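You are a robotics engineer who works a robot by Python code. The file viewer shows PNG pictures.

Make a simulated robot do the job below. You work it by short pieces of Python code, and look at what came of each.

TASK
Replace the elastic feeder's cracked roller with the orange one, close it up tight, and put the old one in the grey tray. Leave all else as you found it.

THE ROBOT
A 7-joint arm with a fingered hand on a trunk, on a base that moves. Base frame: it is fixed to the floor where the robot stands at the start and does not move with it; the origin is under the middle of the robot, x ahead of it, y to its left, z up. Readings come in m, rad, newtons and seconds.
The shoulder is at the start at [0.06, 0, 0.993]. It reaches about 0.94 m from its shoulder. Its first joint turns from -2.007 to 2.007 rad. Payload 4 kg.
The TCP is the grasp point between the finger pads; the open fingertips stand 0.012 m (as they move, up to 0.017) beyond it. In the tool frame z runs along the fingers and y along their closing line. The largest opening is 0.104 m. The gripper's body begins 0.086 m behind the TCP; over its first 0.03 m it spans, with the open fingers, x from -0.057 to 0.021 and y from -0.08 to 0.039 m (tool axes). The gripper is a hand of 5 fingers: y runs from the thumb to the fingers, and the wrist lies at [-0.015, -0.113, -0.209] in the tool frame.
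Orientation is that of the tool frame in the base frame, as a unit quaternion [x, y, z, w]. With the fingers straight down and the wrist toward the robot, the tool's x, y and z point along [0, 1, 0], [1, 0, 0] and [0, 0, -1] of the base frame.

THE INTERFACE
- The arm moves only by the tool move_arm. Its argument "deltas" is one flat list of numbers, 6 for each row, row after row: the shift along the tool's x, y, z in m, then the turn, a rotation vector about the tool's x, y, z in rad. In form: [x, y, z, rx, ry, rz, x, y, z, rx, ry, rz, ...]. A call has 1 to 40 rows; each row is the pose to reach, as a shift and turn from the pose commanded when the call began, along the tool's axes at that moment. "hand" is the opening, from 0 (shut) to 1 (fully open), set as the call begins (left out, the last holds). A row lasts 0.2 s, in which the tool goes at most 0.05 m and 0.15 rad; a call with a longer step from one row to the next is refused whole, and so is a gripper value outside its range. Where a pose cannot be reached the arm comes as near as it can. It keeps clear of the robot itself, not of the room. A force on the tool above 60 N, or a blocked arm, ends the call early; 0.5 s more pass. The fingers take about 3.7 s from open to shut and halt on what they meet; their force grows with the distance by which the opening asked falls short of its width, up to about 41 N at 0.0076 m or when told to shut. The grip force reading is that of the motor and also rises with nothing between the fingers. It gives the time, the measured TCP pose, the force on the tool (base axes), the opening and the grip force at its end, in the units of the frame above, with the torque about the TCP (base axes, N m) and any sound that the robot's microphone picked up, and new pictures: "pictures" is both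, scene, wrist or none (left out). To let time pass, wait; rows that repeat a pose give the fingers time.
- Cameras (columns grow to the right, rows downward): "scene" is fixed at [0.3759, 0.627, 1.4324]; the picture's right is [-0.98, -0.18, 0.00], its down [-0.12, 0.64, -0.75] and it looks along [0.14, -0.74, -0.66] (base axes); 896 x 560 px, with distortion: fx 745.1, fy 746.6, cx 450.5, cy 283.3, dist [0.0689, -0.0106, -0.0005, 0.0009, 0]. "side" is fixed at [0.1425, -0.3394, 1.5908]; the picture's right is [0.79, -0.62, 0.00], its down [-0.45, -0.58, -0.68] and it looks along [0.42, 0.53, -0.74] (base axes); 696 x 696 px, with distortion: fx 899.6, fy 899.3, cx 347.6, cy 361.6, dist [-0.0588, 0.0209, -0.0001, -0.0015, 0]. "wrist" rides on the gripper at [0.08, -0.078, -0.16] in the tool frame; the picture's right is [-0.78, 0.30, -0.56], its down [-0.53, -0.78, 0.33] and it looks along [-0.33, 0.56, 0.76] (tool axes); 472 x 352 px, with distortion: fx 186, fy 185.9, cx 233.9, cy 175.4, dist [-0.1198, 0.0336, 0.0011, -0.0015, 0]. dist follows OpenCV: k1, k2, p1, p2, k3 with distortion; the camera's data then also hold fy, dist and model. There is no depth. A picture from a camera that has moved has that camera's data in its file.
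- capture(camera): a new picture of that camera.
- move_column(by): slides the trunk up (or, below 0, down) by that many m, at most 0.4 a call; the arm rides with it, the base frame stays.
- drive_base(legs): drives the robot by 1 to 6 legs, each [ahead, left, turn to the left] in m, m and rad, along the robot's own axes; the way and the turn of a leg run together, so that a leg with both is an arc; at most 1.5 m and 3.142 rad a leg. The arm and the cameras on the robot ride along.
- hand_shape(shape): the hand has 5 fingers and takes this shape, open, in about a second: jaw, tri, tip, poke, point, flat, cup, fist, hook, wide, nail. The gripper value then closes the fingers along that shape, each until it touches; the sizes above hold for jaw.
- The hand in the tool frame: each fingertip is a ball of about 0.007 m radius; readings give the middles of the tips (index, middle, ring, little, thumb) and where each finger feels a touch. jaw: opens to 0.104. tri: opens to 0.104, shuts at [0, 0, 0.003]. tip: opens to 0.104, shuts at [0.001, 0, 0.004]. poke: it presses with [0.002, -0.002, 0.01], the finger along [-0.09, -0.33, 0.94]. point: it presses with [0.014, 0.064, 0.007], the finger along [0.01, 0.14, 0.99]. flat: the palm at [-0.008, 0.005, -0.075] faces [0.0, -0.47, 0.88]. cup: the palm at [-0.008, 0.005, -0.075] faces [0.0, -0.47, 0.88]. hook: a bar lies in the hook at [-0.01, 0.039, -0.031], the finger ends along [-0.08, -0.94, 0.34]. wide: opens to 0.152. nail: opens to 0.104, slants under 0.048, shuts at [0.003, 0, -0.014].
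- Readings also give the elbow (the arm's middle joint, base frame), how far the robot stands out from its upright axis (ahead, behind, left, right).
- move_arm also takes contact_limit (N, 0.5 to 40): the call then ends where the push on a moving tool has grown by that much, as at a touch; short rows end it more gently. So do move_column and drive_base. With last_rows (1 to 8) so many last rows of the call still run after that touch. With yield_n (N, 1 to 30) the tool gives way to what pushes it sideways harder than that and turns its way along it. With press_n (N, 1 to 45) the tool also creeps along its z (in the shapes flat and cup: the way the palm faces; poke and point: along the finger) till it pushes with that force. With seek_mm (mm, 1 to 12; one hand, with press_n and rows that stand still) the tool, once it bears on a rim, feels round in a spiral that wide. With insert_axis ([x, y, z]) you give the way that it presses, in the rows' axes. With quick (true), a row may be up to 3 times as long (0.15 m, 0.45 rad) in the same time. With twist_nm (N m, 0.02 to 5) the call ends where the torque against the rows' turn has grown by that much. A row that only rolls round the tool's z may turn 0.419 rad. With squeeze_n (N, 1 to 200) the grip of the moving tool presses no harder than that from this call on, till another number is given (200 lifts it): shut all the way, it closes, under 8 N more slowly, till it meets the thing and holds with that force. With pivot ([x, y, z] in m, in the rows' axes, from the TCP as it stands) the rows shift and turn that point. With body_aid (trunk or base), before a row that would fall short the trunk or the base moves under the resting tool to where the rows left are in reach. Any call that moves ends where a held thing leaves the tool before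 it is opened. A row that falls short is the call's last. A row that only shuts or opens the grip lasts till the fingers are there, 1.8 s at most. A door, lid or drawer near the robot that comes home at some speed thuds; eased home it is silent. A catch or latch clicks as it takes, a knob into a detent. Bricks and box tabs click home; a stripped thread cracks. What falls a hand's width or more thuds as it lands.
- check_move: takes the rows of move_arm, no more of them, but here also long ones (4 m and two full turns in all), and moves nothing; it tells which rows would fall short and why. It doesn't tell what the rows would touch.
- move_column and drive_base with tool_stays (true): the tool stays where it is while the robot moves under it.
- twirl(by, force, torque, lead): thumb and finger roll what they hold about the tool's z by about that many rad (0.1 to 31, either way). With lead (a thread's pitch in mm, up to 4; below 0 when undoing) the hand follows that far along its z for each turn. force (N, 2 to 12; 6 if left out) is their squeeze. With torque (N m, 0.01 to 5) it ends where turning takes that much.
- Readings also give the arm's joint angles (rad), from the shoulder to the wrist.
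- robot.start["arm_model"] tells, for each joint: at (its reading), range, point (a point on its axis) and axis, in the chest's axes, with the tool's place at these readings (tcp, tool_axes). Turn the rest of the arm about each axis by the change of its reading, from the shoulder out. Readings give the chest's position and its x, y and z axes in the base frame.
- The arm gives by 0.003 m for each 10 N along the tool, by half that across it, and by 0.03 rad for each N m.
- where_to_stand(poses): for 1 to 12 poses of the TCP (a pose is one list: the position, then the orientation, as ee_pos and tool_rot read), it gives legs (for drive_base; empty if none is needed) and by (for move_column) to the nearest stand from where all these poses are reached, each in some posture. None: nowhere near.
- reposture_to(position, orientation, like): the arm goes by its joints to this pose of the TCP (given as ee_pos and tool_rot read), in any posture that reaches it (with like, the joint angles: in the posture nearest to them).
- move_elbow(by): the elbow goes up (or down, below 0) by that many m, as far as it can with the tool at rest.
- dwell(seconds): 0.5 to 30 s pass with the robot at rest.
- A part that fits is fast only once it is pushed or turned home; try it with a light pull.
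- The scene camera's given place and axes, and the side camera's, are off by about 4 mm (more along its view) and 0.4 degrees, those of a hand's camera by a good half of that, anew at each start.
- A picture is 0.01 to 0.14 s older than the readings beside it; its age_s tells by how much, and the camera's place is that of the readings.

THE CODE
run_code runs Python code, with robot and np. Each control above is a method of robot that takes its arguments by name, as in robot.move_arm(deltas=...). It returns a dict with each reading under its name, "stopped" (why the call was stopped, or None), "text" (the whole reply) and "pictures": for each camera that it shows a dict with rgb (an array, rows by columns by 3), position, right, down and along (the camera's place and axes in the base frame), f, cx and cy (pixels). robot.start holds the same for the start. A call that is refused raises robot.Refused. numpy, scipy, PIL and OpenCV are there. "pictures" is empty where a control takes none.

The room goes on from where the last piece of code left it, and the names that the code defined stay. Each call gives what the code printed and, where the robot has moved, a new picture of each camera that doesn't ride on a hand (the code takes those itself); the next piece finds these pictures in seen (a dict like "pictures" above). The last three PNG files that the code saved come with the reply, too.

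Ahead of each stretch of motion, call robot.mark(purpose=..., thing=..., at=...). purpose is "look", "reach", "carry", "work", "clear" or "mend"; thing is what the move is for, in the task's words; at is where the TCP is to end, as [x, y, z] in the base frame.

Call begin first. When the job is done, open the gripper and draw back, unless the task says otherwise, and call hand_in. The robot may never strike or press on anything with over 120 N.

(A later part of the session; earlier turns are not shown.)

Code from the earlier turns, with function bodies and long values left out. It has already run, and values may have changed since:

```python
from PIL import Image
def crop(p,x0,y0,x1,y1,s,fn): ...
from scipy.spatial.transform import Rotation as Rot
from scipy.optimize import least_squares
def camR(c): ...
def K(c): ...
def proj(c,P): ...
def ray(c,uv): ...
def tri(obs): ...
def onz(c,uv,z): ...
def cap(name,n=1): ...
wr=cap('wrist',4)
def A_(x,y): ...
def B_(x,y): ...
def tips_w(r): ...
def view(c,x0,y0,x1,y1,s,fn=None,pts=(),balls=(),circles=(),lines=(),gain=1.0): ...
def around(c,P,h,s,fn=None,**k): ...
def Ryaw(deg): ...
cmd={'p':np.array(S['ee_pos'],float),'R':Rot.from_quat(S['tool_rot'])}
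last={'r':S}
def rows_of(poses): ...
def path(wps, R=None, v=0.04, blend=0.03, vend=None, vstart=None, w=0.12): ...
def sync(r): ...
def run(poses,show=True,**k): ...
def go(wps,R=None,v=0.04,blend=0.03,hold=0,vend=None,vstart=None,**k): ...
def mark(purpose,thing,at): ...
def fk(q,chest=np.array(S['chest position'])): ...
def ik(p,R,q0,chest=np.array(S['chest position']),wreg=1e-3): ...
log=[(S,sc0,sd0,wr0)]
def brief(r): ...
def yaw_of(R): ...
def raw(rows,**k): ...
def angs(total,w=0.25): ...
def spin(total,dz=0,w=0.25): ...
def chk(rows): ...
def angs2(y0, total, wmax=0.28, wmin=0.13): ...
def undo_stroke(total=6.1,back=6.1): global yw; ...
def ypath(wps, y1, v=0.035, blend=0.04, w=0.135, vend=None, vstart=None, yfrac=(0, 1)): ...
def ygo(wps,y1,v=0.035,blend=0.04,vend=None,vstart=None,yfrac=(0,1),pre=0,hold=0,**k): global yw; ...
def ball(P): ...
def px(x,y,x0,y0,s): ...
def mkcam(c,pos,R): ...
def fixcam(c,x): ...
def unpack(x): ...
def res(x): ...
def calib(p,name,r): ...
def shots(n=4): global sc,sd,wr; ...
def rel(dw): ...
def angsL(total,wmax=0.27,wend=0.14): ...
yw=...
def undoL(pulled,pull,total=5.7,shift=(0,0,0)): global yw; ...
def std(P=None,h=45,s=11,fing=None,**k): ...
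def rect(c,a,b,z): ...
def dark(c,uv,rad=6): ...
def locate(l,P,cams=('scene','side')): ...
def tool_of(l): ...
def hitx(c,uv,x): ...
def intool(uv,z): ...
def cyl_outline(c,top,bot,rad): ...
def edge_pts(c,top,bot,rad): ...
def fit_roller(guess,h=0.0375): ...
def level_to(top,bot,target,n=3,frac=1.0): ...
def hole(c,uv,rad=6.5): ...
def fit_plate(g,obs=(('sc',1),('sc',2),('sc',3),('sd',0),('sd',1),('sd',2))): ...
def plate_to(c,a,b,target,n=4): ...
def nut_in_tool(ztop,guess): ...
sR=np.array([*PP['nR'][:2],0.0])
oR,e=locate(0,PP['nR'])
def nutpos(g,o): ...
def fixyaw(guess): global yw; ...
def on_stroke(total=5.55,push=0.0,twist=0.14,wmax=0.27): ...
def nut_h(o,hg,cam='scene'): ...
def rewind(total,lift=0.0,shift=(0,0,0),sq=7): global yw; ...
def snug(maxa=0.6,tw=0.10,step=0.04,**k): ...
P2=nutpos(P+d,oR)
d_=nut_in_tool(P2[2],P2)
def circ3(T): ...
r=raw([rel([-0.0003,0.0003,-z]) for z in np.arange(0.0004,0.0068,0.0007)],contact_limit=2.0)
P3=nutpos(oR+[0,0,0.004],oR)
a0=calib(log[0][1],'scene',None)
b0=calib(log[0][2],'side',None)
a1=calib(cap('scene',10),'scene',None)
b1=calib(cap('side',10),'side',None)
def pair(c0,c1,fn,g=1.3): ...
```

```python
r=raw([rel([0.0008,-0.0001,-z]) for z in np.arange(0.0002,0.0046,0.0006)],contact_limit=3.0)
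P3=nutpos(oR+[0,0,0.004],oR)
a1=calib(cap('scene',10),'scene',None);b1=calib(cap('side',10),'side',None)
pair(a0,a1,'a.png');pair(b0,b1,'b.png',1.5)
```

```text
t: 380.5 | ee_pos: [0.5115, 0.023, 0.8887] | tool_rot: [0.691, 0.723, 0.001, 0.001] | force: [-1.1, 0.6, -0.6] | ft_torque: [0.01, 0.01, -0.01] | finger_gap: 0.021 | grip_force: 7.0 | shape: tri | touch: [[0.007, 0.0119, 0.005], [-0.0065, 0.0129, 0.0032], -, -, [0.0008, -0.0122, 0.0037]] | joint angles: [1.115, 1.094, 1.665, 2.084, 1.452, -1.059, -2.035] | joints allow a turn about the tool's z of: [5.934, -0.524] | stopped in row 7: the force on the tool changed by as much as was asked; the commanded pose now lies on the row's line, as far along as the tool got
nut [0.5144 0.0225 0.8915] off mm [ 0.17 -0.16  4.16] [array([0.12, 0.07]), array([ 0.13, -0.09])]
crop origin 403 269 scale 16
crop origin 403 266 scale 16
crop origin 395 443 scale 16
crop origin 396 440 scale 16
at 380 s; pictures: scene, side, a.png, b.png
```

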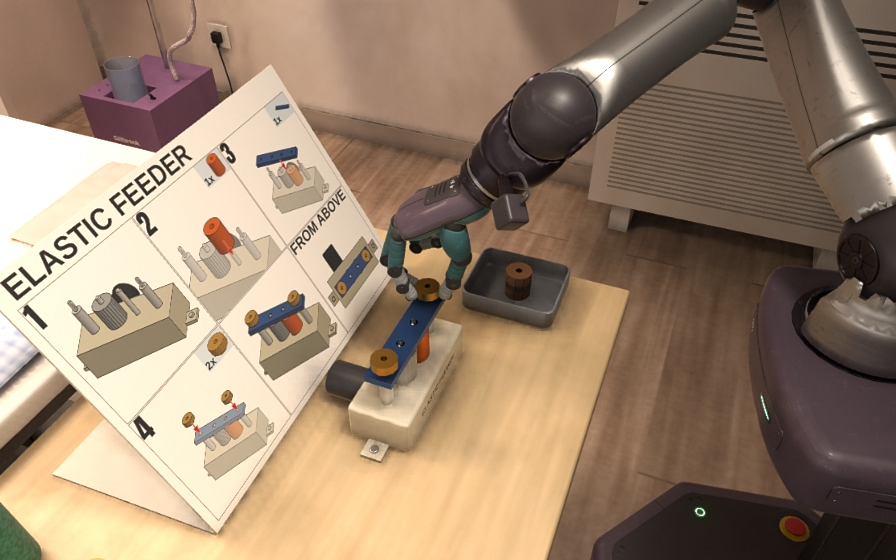

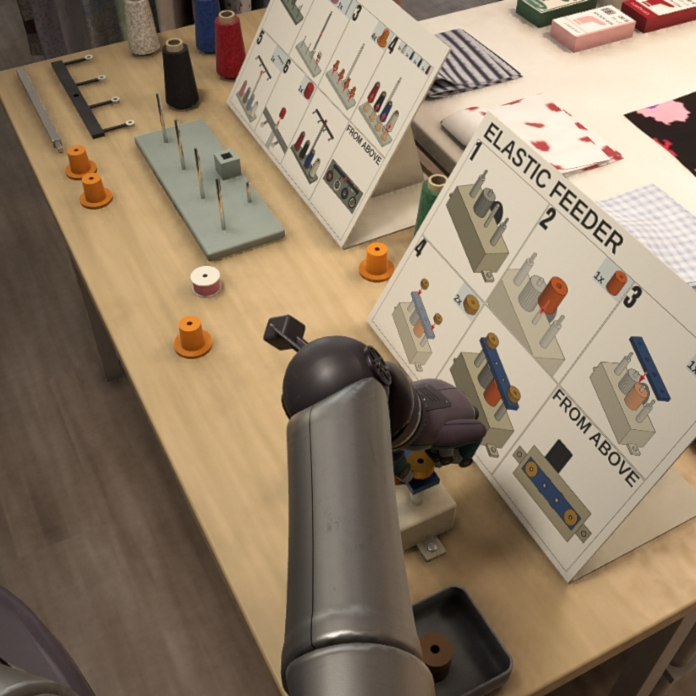

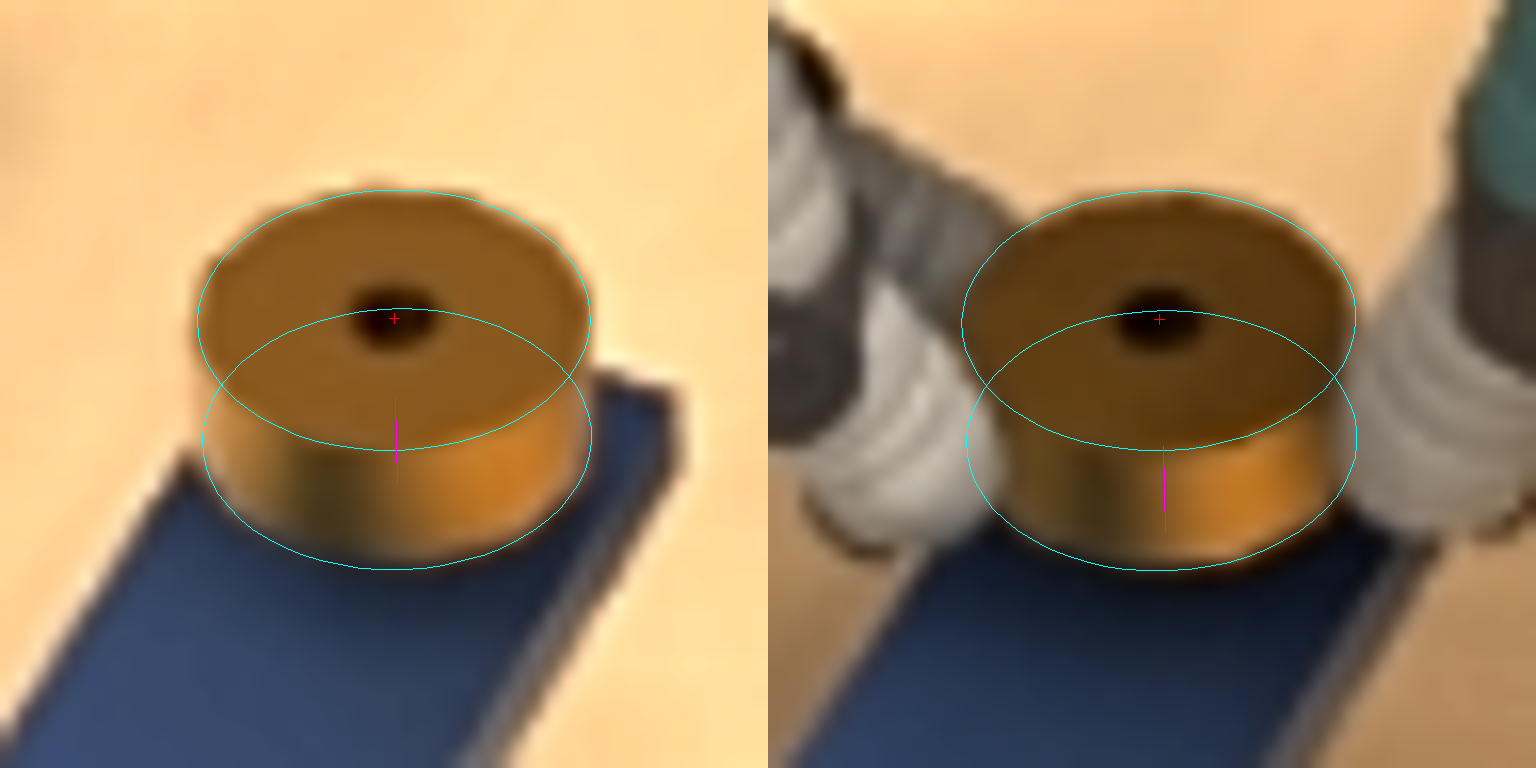

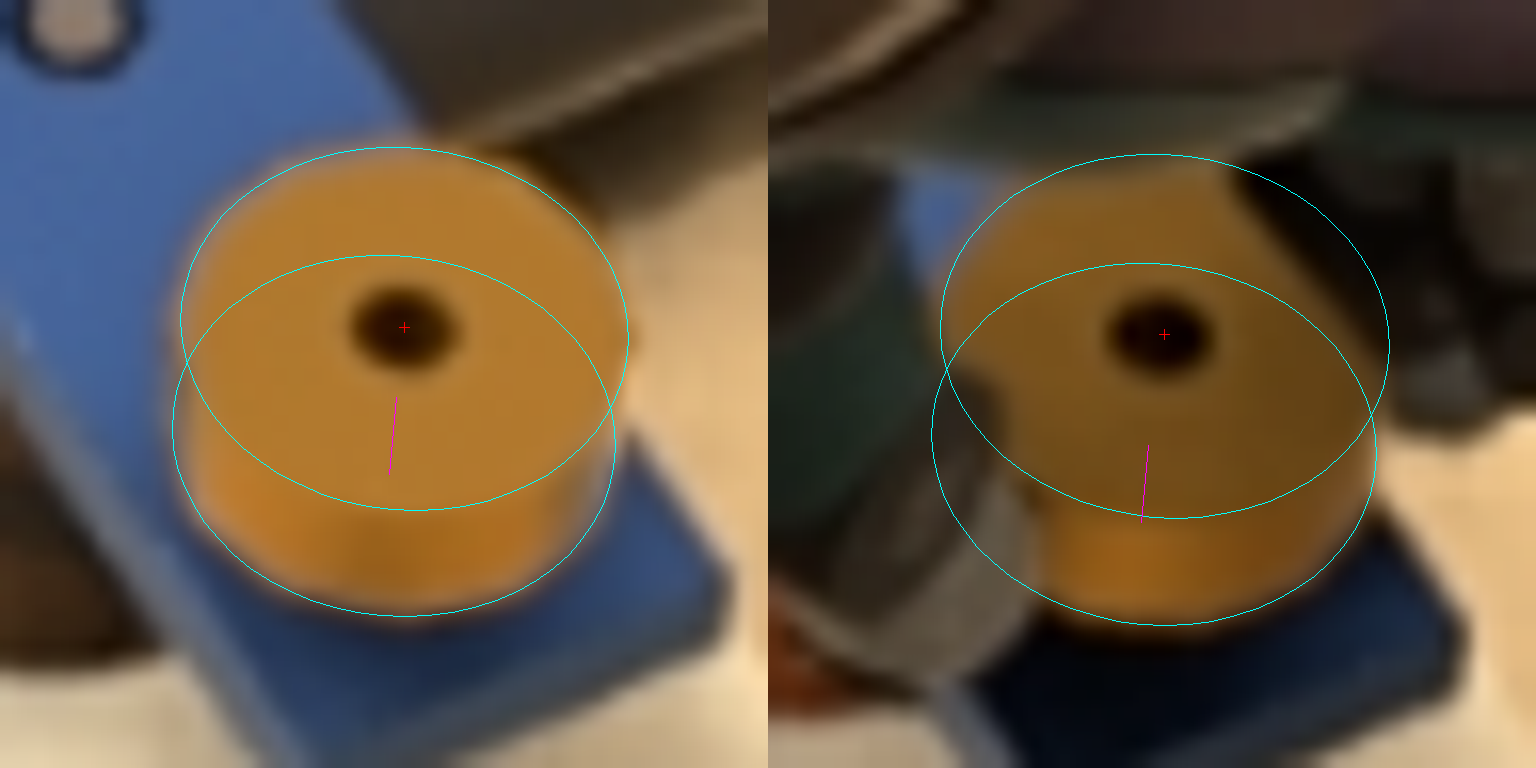

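```python
def fcentre(r_):
    F=np.array(r_['fingertips'])[[0,1,4]]
    s=least_squares(lambda x:np.linalg.norm(F[:,:2]-x[:2],axis=1)-np.array([.007,.007,.008])-x[2],[0,0,.014],x_scale=1e-3)
    return s.x[:2]
c_f=fcentre(last['r']);print('fingers centre',c_f*1e3)
c_p=cmd['R'].inv().apply(oR-cmd['p'])[:2];print('pose centre',c_p*1e3)
shots()
c=np.r_[(c_f+c_p)/2,0]
def on_stroke_c(c,total=5.55,push=0.0,twist=0.14,wmax=0.27):
    A=angsL(total,wmax)
    rows=[[*(c-Rot.from_rotvec([0,0,a]).apply(c))[:2],push+0.001*a/6.28,0,0,a] for a in A];t=chk(rows);assert t.startswith('every'),t
    y0=yw;r=raw(rows,twist_nm=twist);fixyaw(y0-total/2);print('turned',round(y0-yw,2));return r
mark('work','right thumb nut of the feeder',sR+[0,0,0.8865])
r=on_stroke_c(c,5.55,push=0.0006)
h=nut_h(oR,0.003);h2=nut_h(oR,0.003,'side');print(fcentre(r)*1e3,cmd['p'])
std(P=oR)
```

```text
fingers centre [-0.20602257  1.90997256]
pose centre [-0.48435543  2.7294662 ]
log idx 52 tcp est [0.5123 0.0234 0.8892] cmd [0.5115 0.023  0.8887] yaw 3.0
t: 385.9 | ee_pos: [0.5119, 0.0209, 0.8892] | tool_rot: [0.384, 0.923, 0.002, -0.002] | force: [1.1, 0.6, 0.4] | ft_torque: [0.0, -0.02, 0.03] | finger_gap: 0.0207 | grip_force: 4.9 | shape: tri | touch: [[0.0054, 0.0118, 0.003], [-0.0075, 0.0147, 0.0034], -, -, [-0.0012, -0.0107, 0.0028]] | joint angles: [1.166, 0.843, 1.377, 1.923, 2.496, -0.578, 2.74] | joints allow a turn about the tool's z of: [0.349, -6.109]
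turned 5.56
scene nut height over seat mm 3.32 [-0.  0.]
side nut height over seat mm -1.69 [-10.03  -1.01]
[-2.86663554  2.17102773] [0.51194311 0.02137714 0.88721739]
log idx 53 tcp est [0.5117 0.0213 0.8888] cmd [0.5119 0.0214 0.8872] yaw -315.4
crop origin 382 243 scale 11
crop origin 375 418 scale 11
crop origin 185 163 scale 11
at 386 s; pictures: scene, side, a.png, b.png, c.png
```

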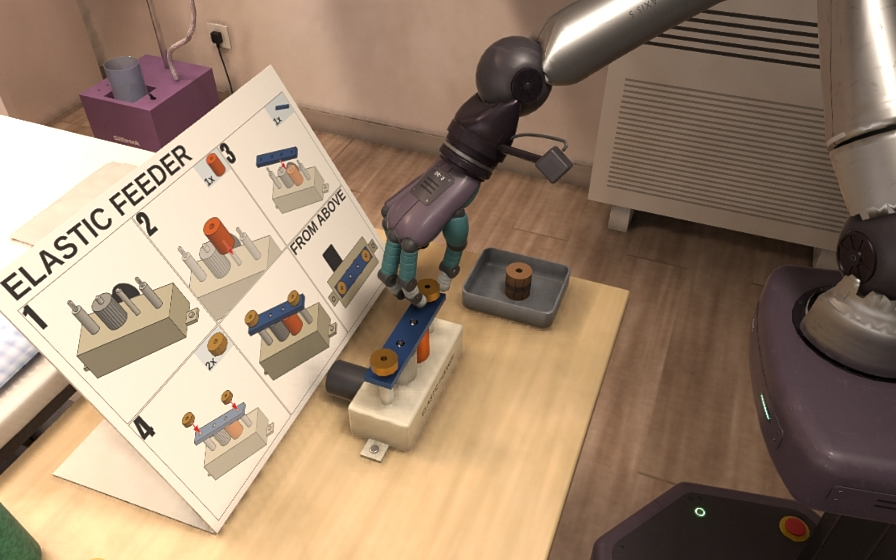

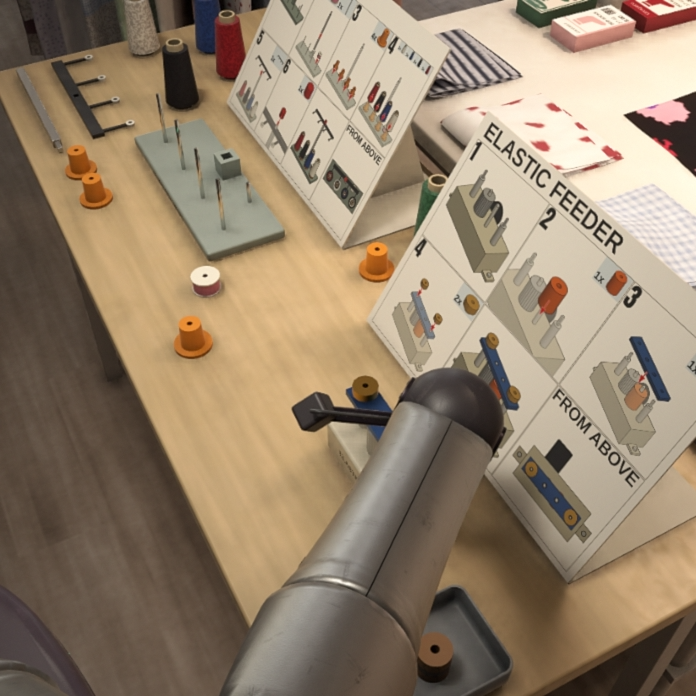

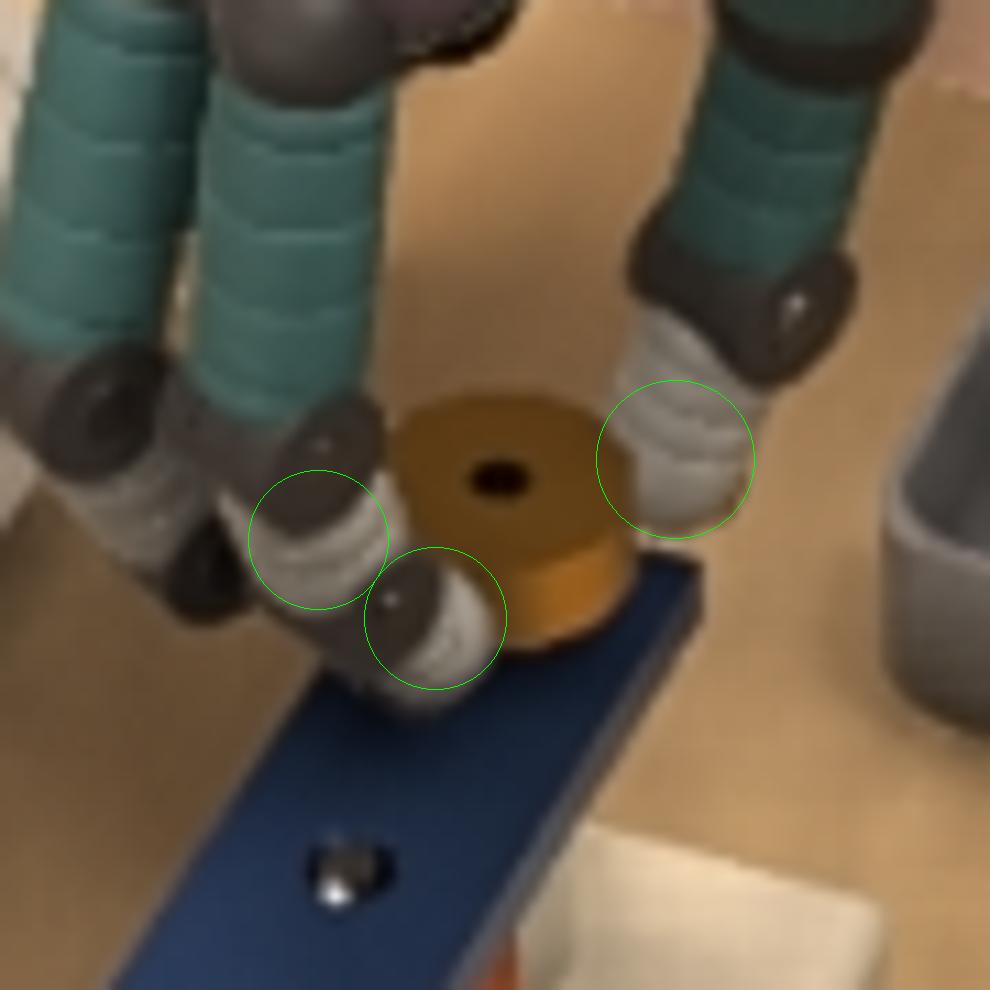

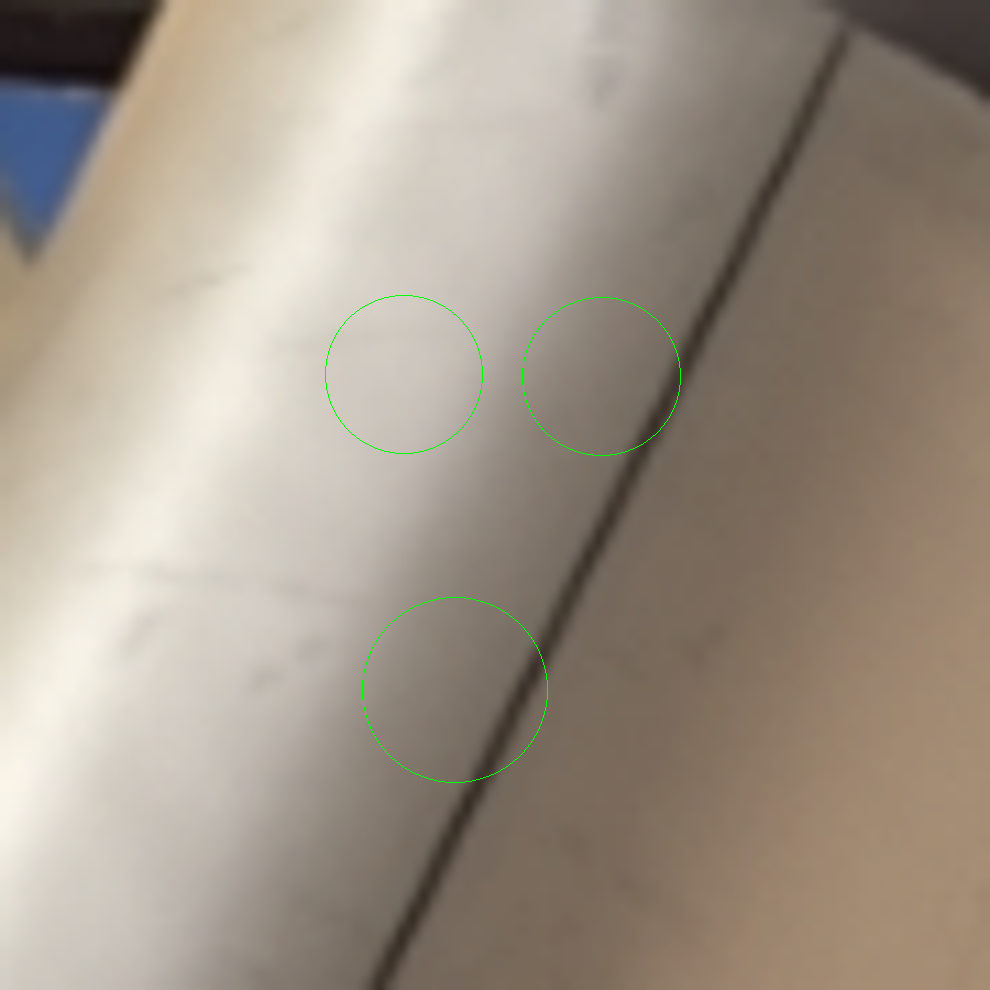

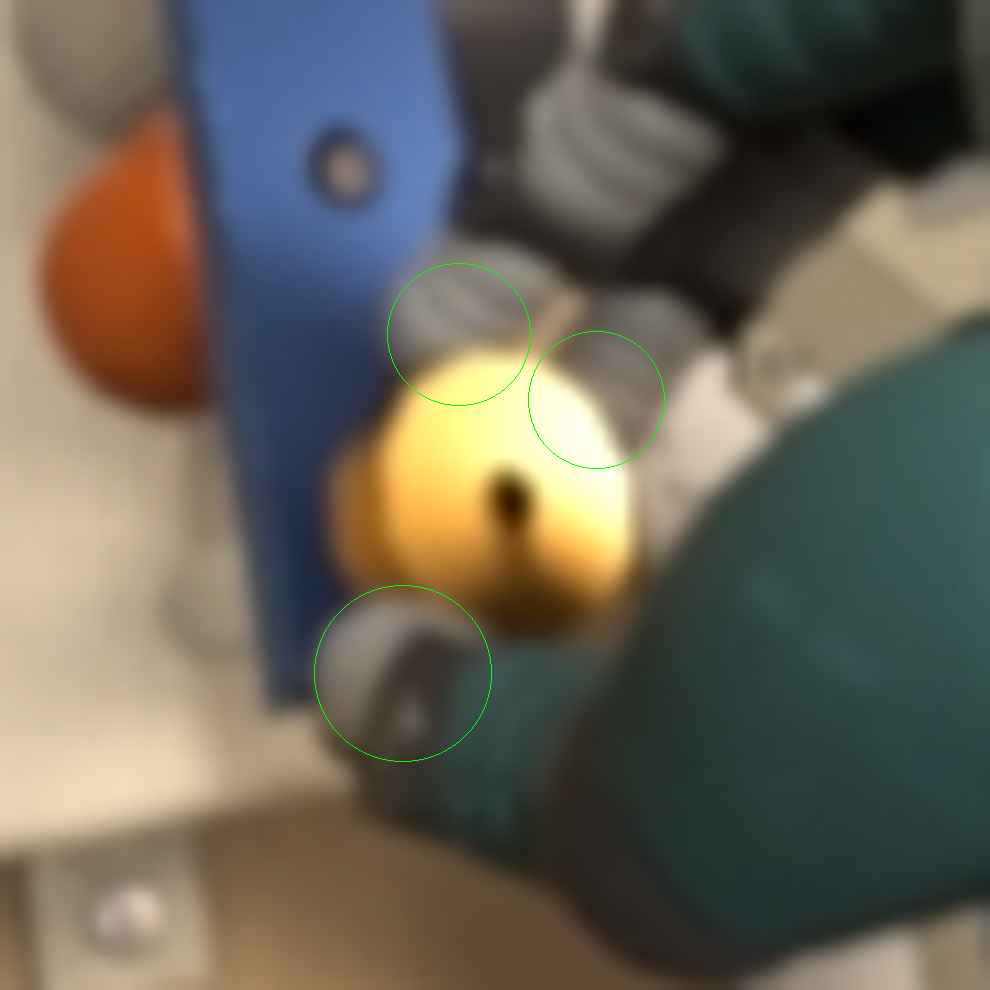

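```python
def rewind2(total,lift=0.0,shift=(0,0,0),sq=7):
    global yw
    b=np.array(rel(np.array(shift)+[0,0,lift]))
    rows=[b*0,b*0.4,b*0.8]+[b+[0,0,0,0,0,a] for a in angsL(-total,0.33,0.17)];t=chk(rows);assert t.startswith('every'),t
    r=raw(rows,hand=0.37);assert not r['stopped'];yw+=total
    r=raw([[0]*6],hand=0.0,squeeze_n=sq)
    assert 0.016<r['finger_gap']<0.028 and np.linalg.norm(r['force'])<5
    return r
sh=np.r_[(oR-cmd['p'])[:2],0];print(sh)
r=rewind2(5.65,lift=0.0005,shift=sh)
print('centre',fcentre(r)*1e3);h=nut_h(oR,0.003)
assert np.linalg.norm(fcentre(r))<0.003
r=on_stroke(5.55)
h=nut_h(oR,0.0024);print('centre',fcentre(r)*1e3)
```

```text
[0.00230937 0.00126256 0.        ]
t: 392.1 | ee_pos: [0.5166, 0.0233, 0.8891] | tool_rot: [0.652, 0.758, -0.002, 0.001] | force: [0.1, 0.0, -0.5] | ft_torque: [0.01, -0.04, 0.01] | finger_gap: 0.0387 | grip_force: 0.0 | shape: tri | joint angles: [1.133, 0.824, 1.491, 2.063, 1.676, -0.721, -2.19] | joints allow a turn about the tool's z of: [6.109, -0.524]
t: 394.2 | ee_pos: [0.517, 0.0234, 0.8891] | tool_rot: [0.653, 0.757, -0.002, 0.001] | force: [2.2, -0.6, -0.6] | mean force: [0.63, 0.04, 0.03] | ft_torque: [-0.01, -0.01, -0.01] | finger_gap: 0.0221 | grip_force: 5.1 | shape: tri | touch: [[0.0065, 0.0091, 0.0038], [-0.0072, 0.01, 0.004], -, -, [-0.0006, -0.0162, 0.0018]] | joint angles: [1.133, 0.824, 1.491, 2.063, 1.674, -0.721, -2.189] | joints allow a turn about the tool's z of: [6.109, -0.524]
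centre [-0.21546642 -2.40675885]
scene nut height over seat mm 3.3 [-0.06  0.  ]
t: 399.8 | ee_pos: [0.5144, 0.0242, 0.888] | tool_rot: [0.336, 0.942, 0.001, -0.002] | force: [1.0, 3.5, -0.5] | ft_torque: [-0.01, -0.01, 0.05] | finger_gap: 0.0214 | grip_force: 6.5 | shape: tri | touch: [[0.0073, 0.0098, 0.0042], [-0.0088, 0.01, 0.0041], -, -, [-0.0005, -0.0159, 0.002]] | joint angles: [1.154, 0.904, 1.403, 1.88, 2.503, -0.656, 2.63] | joints allow a turn about the tool's z of: [0.524, -6.109]
turned 5.55
scene nut height over seat mm 2.25 [ 0.06 -0.  ]
centre [-0.97275433 -1.65782513]
at 400 s; pictures: scene, side
```

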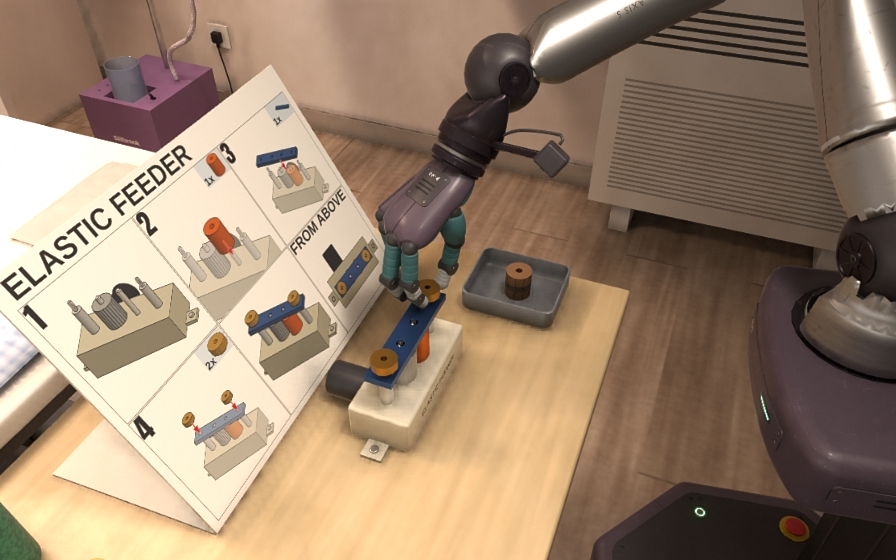

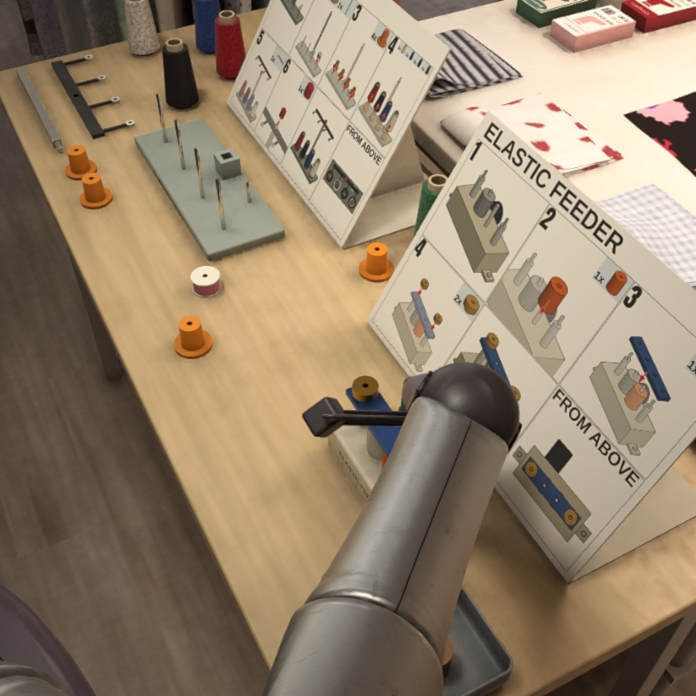

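```python
def cw(r_): return Rot.from_quat(r_['tool_rot']).apply(np.r_[fcentre(r_),0])
r=rewind2(5.55,shift=(-0.0014,-0.001,0));e1=cw(r);print('nut-tcp',e1*1e3)
r=on_stroke(5.55);e2=cw(r);print('nut-tcp',e2*1e3)
h=nut_h(oR,0.0014)
assert not r['stopped'] and 0.001<h<0.002
sh=np.r_[((e1+e2)/2)[:2],0]*0.8
r=rewind2(5.55,shift=sh);e1=cw(r);print('nut-tcp',e1*1e3)
r=on_stroke(5.55);e2=cw(r);print('nut-tcp',e2*1e3)
h=nut_h(oR,0.0005)
std(P=oR)
```

```text
t: 405.9 | ee_pos: [0.5145, 0.0213, 0.8876] | tool_rot: [0.651, 0.759, 0.0, 0.004] | force: [0.2, -0.3, 0.1] | ft_torque: [-0.02, 0.06, -0.01] | finger_gap: 0.0402 | grip_force: 0.0 | shape: tri | joint angles: [1.143, 0.815, 1.487, 2.073, 1.667, -0.703, -2.183] | joints allow a turn about the tool's z of: [6.109, -0.524]
t: 407.8 | ee_pos: [0.5149, 0.0215, 0.8873] | tool_rot: [0.652, 0.758, 0.0, 0.003] | force: [3.2, 0.9, -0.7] | mean force: [1.09, 0.35, -0.03] | ft_torque: [0.01, -0.02, 0.0] | finger_gap: 0.0237 | grip_force: 6.9 | shape: tri | touch: [[0.0068, 0.0123, 0.004], [-0.0066, 0.0101, 0.004], -, -, [-0.0004, -0.0138, 0.0021]] | joint angles: [1.143, 0.815, 1.487, 2.073, 1.665, -0.702, -2.18] | joints allow a turn about the tool's z of: [6.109, -0.524]
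nut-tcp [-0.45353236  1.11531879 -0.00642798]
t: 413.3 | ee_pos: [0.5147, 0.0236, 0.8874] | tool_rot: [0.339, 0.941, 0.004, 0.001] | force: [2.6, 2.2, -0.2] | ft_torque: [0.01, -0.01, 0.0] | finger_gap: 0.0208 | grip_force: 7.3 | shape: tri | touch: [[0.0049, 0.012, 0.0037], [-0.0069, 0.0118, 0.0043], -, -, [-0.0012, -0.0141, 0.0028]] | joint angles: [1.164, 0.911, 1.407, 1.888, 2.496, -0.646, 2.635] | joints allow a turn about the tool's z of: [0.524, -6.109]
turned 5.55
nut-tcp [ 1.42373007 -0.42082084  0.00365659]
scene nut height over seat mm 1.41 [ 0.26 -0.01]
t: 419.4 | ee_pos: [0.5121, 0.0233, 0.889] | tool_rot: [0.652, 0.758, -0.002, 0.002] | force: [-0.7, 0.3, 1.2] | ft_torque: [0.01, 0.02, 0.0] | finger_gap: 0.0386 | grip_force: 0.0 | shape: tri | joint angles: [1.136, 0.796, 1.473, 2.073, 1.684, -0.688, -2.187] | joints allow a turn about the tool's z of: [6.109, -0.524]
t: 421.0 | ee_pos: [0.5124, 0.0234, 0.889] | tool_rot: [0.652, 0.758, -0.002, 0.001] | force: [3.0, 1.5, -0.3] | mean force: [1.17, 0.09, 0.06] | ft_torque: [-0.02, -0.01, 0.01] | finger_gap: 0.0201 | grip_force: 4.8 | shape: tri | touch: [[0.0062, 0.0114, 0.0039], [-0.0075, 0.0115, 0.0052], -, -, [-0.0006, -0.0132, 0.0032]] | joint angles: [1.136, 0.796, 1.473, 2.073, 1.684, -0.688, -2.185] | joints allow a turn about the tool's z of: [6.109, -0.524]
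nut-tcp [ 0.78297226  0.13980582 -0.0014617 ]
t: 426.7 | ee_pos: [0.5149, 0.0225, 0.886] | tool_rot: [0.337, 0.942, 0.0, 0.0] | force: [-0.2, 2.2, 2.1] | ft_torque: [0.03, -0.02, 0.04] | finger_gap: 0.0224 | grip_force: 7.0 | shape: tri | touch: [[0.0065, 0.0125, 0.0037], [-0.0079, 0.0116, 0.004], -, -, [-0.001, -0.0122, 0.0022]] | joint angles: [1.157, 0.913, 1.4, 1.885, 2.492, -0.649, 2.63] | joints allow a turn about the tool's z of: [0.524, -6.109]
turned 5.55
nut-tcp [1.13606893 0.16314844 0.        ]
scene nut height over seat mm 0.51 [-0.01  0.  ]
log idx 54 tcp est [0.5146 0.0224 0.886 ] cmd [0.5132 0.0219 0.8851] yaw -309.7
crop origin 382 243 scale 11
crop origin 375 418 scale 11
crop origin 184 164 scale 11
at 427 s; pictures: scene, side, a.png, b.png, c.png
```

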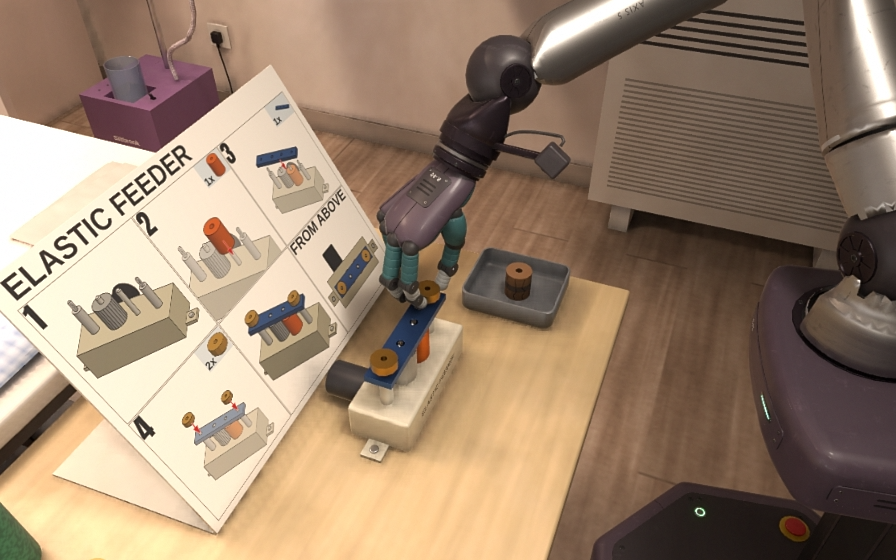

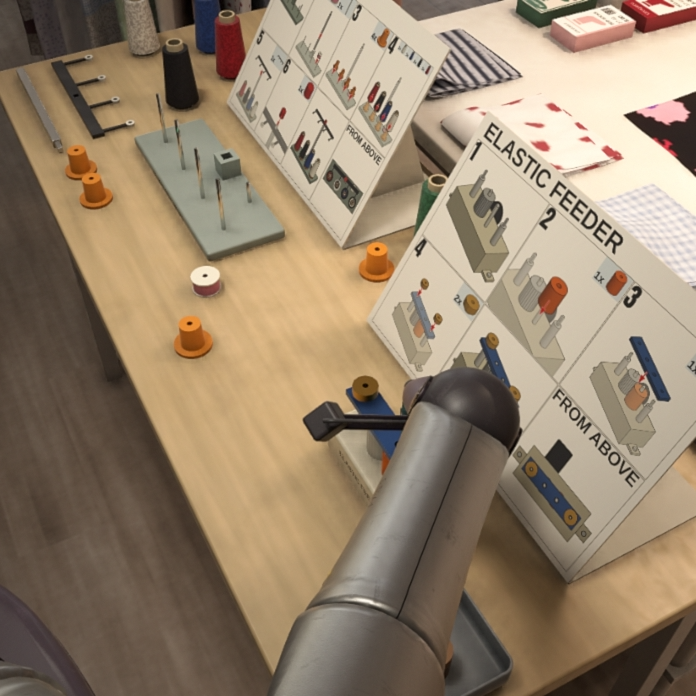

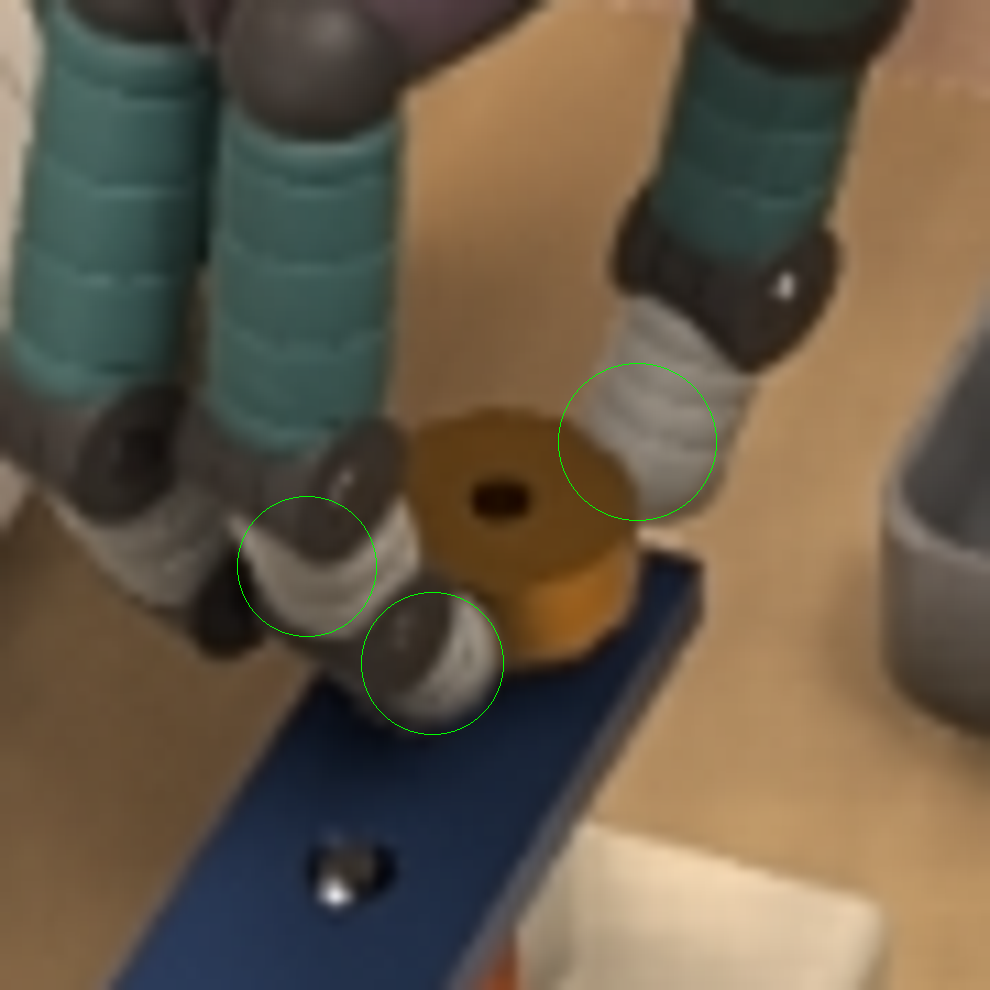

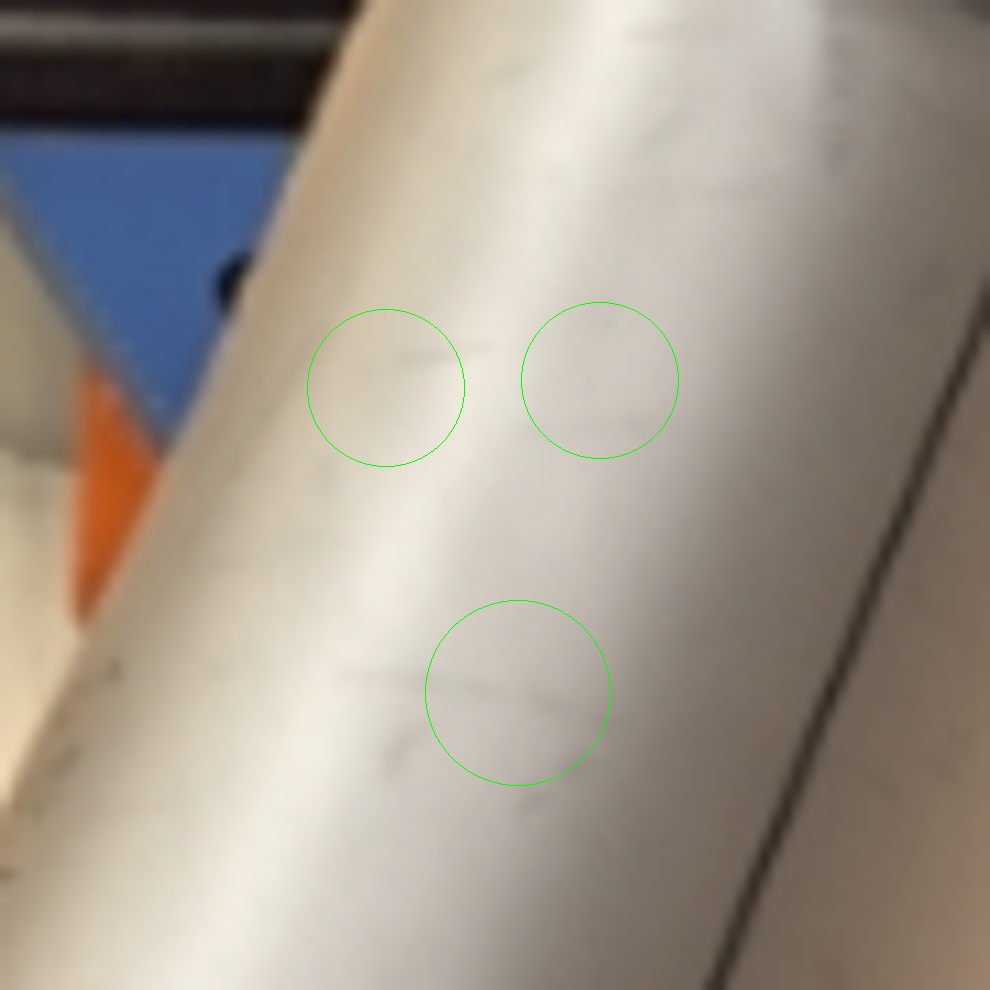

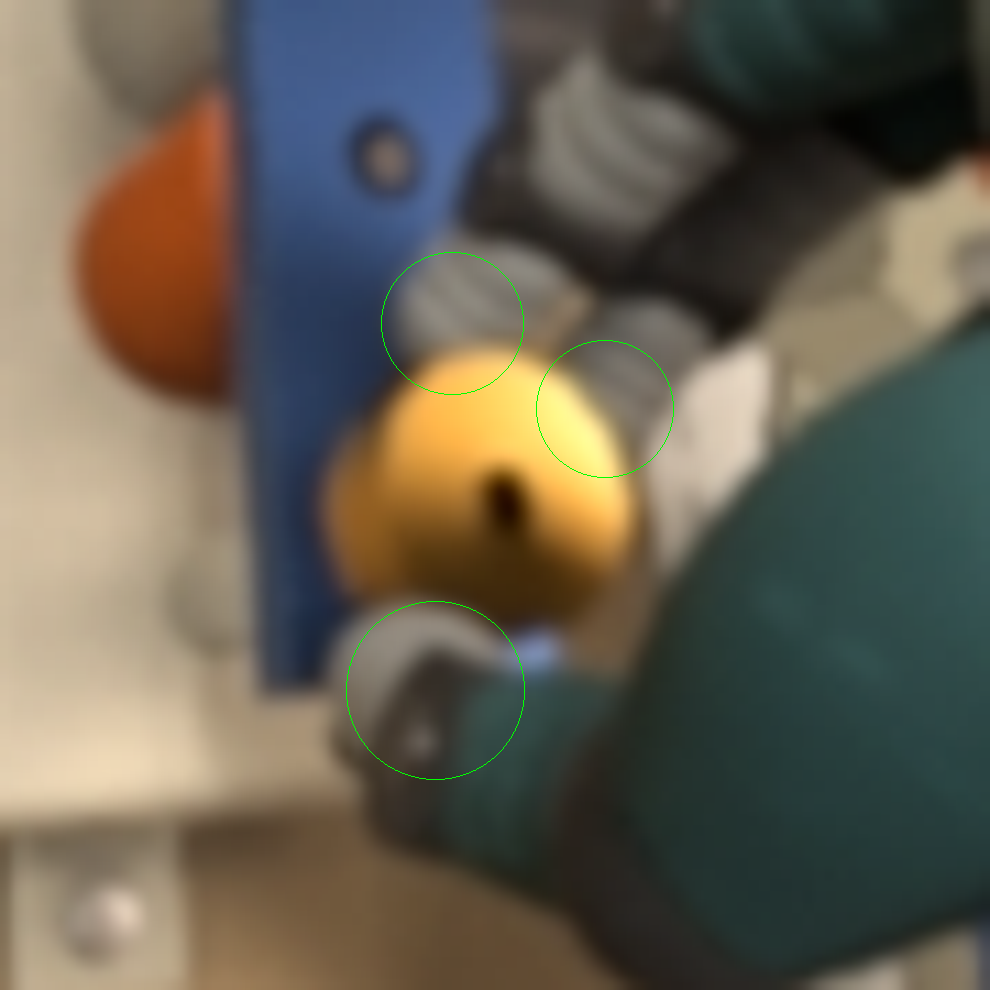

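```python
r=rewind2(5.55,shift=(0.0006,0.0002,0),sq=10);print('nut-tcp',cw(r)*1e3)
r=on_stroke(4.9,twist=0.12,wmax=0.15);print('nut-tcp',cw(r)*1e3, np.degrees(yw))
h=nut_h(oR,0.0);h=nut_h(oR,0.0,'side')
std(P=oR)
```

```text
t: 432.7 | ee_pos: [0.5153, 0.023, 0.8856] | tool_rot: [0.653, 0.757, -0.001, 0.002] | force: [0.0, -0.2, -0.4] | ft_torque: [0.0, 0.0, -0.03] | finger_gap: 0.0398 | grip_force: 0.1 | shape: tri | joint angles: [1.124, 0.78, 1.452, 2.07, 1.689, -0.672, -2.18] | joints allow a turn about the tool's z of: [6.109, -0.524]
t: 434.5 | ee_pos: [0.5148, 0.0216, 0.8871] | tool_rot: [0.654, 0.756, 0.0, 0.001] | force: [1.5, 0.9, -0.1] | mean force: [0.8, 0.41, 0.04] | ft_torque: [0.0, 0.04, -0.02] | finger_gap: 0.0195 | grip_force: 8.4 | shape: tri | touch: [[0.007, 0.0106, 0.0043], [-0.0067, 0.0114, 0.0033], -, -, [-0.0006, -0.0143, 0.0032]] | joint angles: [1.124, 0.78, 1.452, 2.07, 1.688, -0.672, -2.176] | joints allow a turn about the tool's z of: [6.109, -0.524]
nut-tcp [-0.43115937 -2.37411315  0.00245527]
t: 441.9 | ee_pos: [0.5118, 0.0238, 0.8853] | tool_rot: [-0.216, 0.976, 0.004, -0.005] | force: [-1.0, -3.7, -0.4] | ft_torque: [0.0, 0.0, 0.08] | finger_gap: 0.0188 | grip_force: 9.7 | shape: tri | touch: [[0.0063, 0.009, 0.0043], [-0.0083, 0.0115, 0.0029], -, -, [-0.0014, -0.0151, 0.0026]] | joint angles: [0.871, 1.22, 1.466, 1.435, 2.588, -1.475, 1.623] | joints allow a turn about the tool's z of: [1.571, -4.887] | stopped in row 31: the torque grew by the amount asked; the commanded pose is now the measured one
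turned 4.42
nut-tcp [ 2.52607351 -0.37978452 -0.03118979] -245.04415357858383
scene nut height over seat mm -1.1 [ 9.11 -0.22]
side nut height over seat mm -0.34 [0.56 0.06]
log idx 55 tcp est [0.5117 0.0234 0.8857] cmd [0.5118 0.0238 0.8853] yaw -245.0
crop origin 382 243 scale 11
crop origin 375 418 scale 11
crop origin 186 167 scale 11
at 442 s; pictures: scene, side, a.png, b.png, c.png
```

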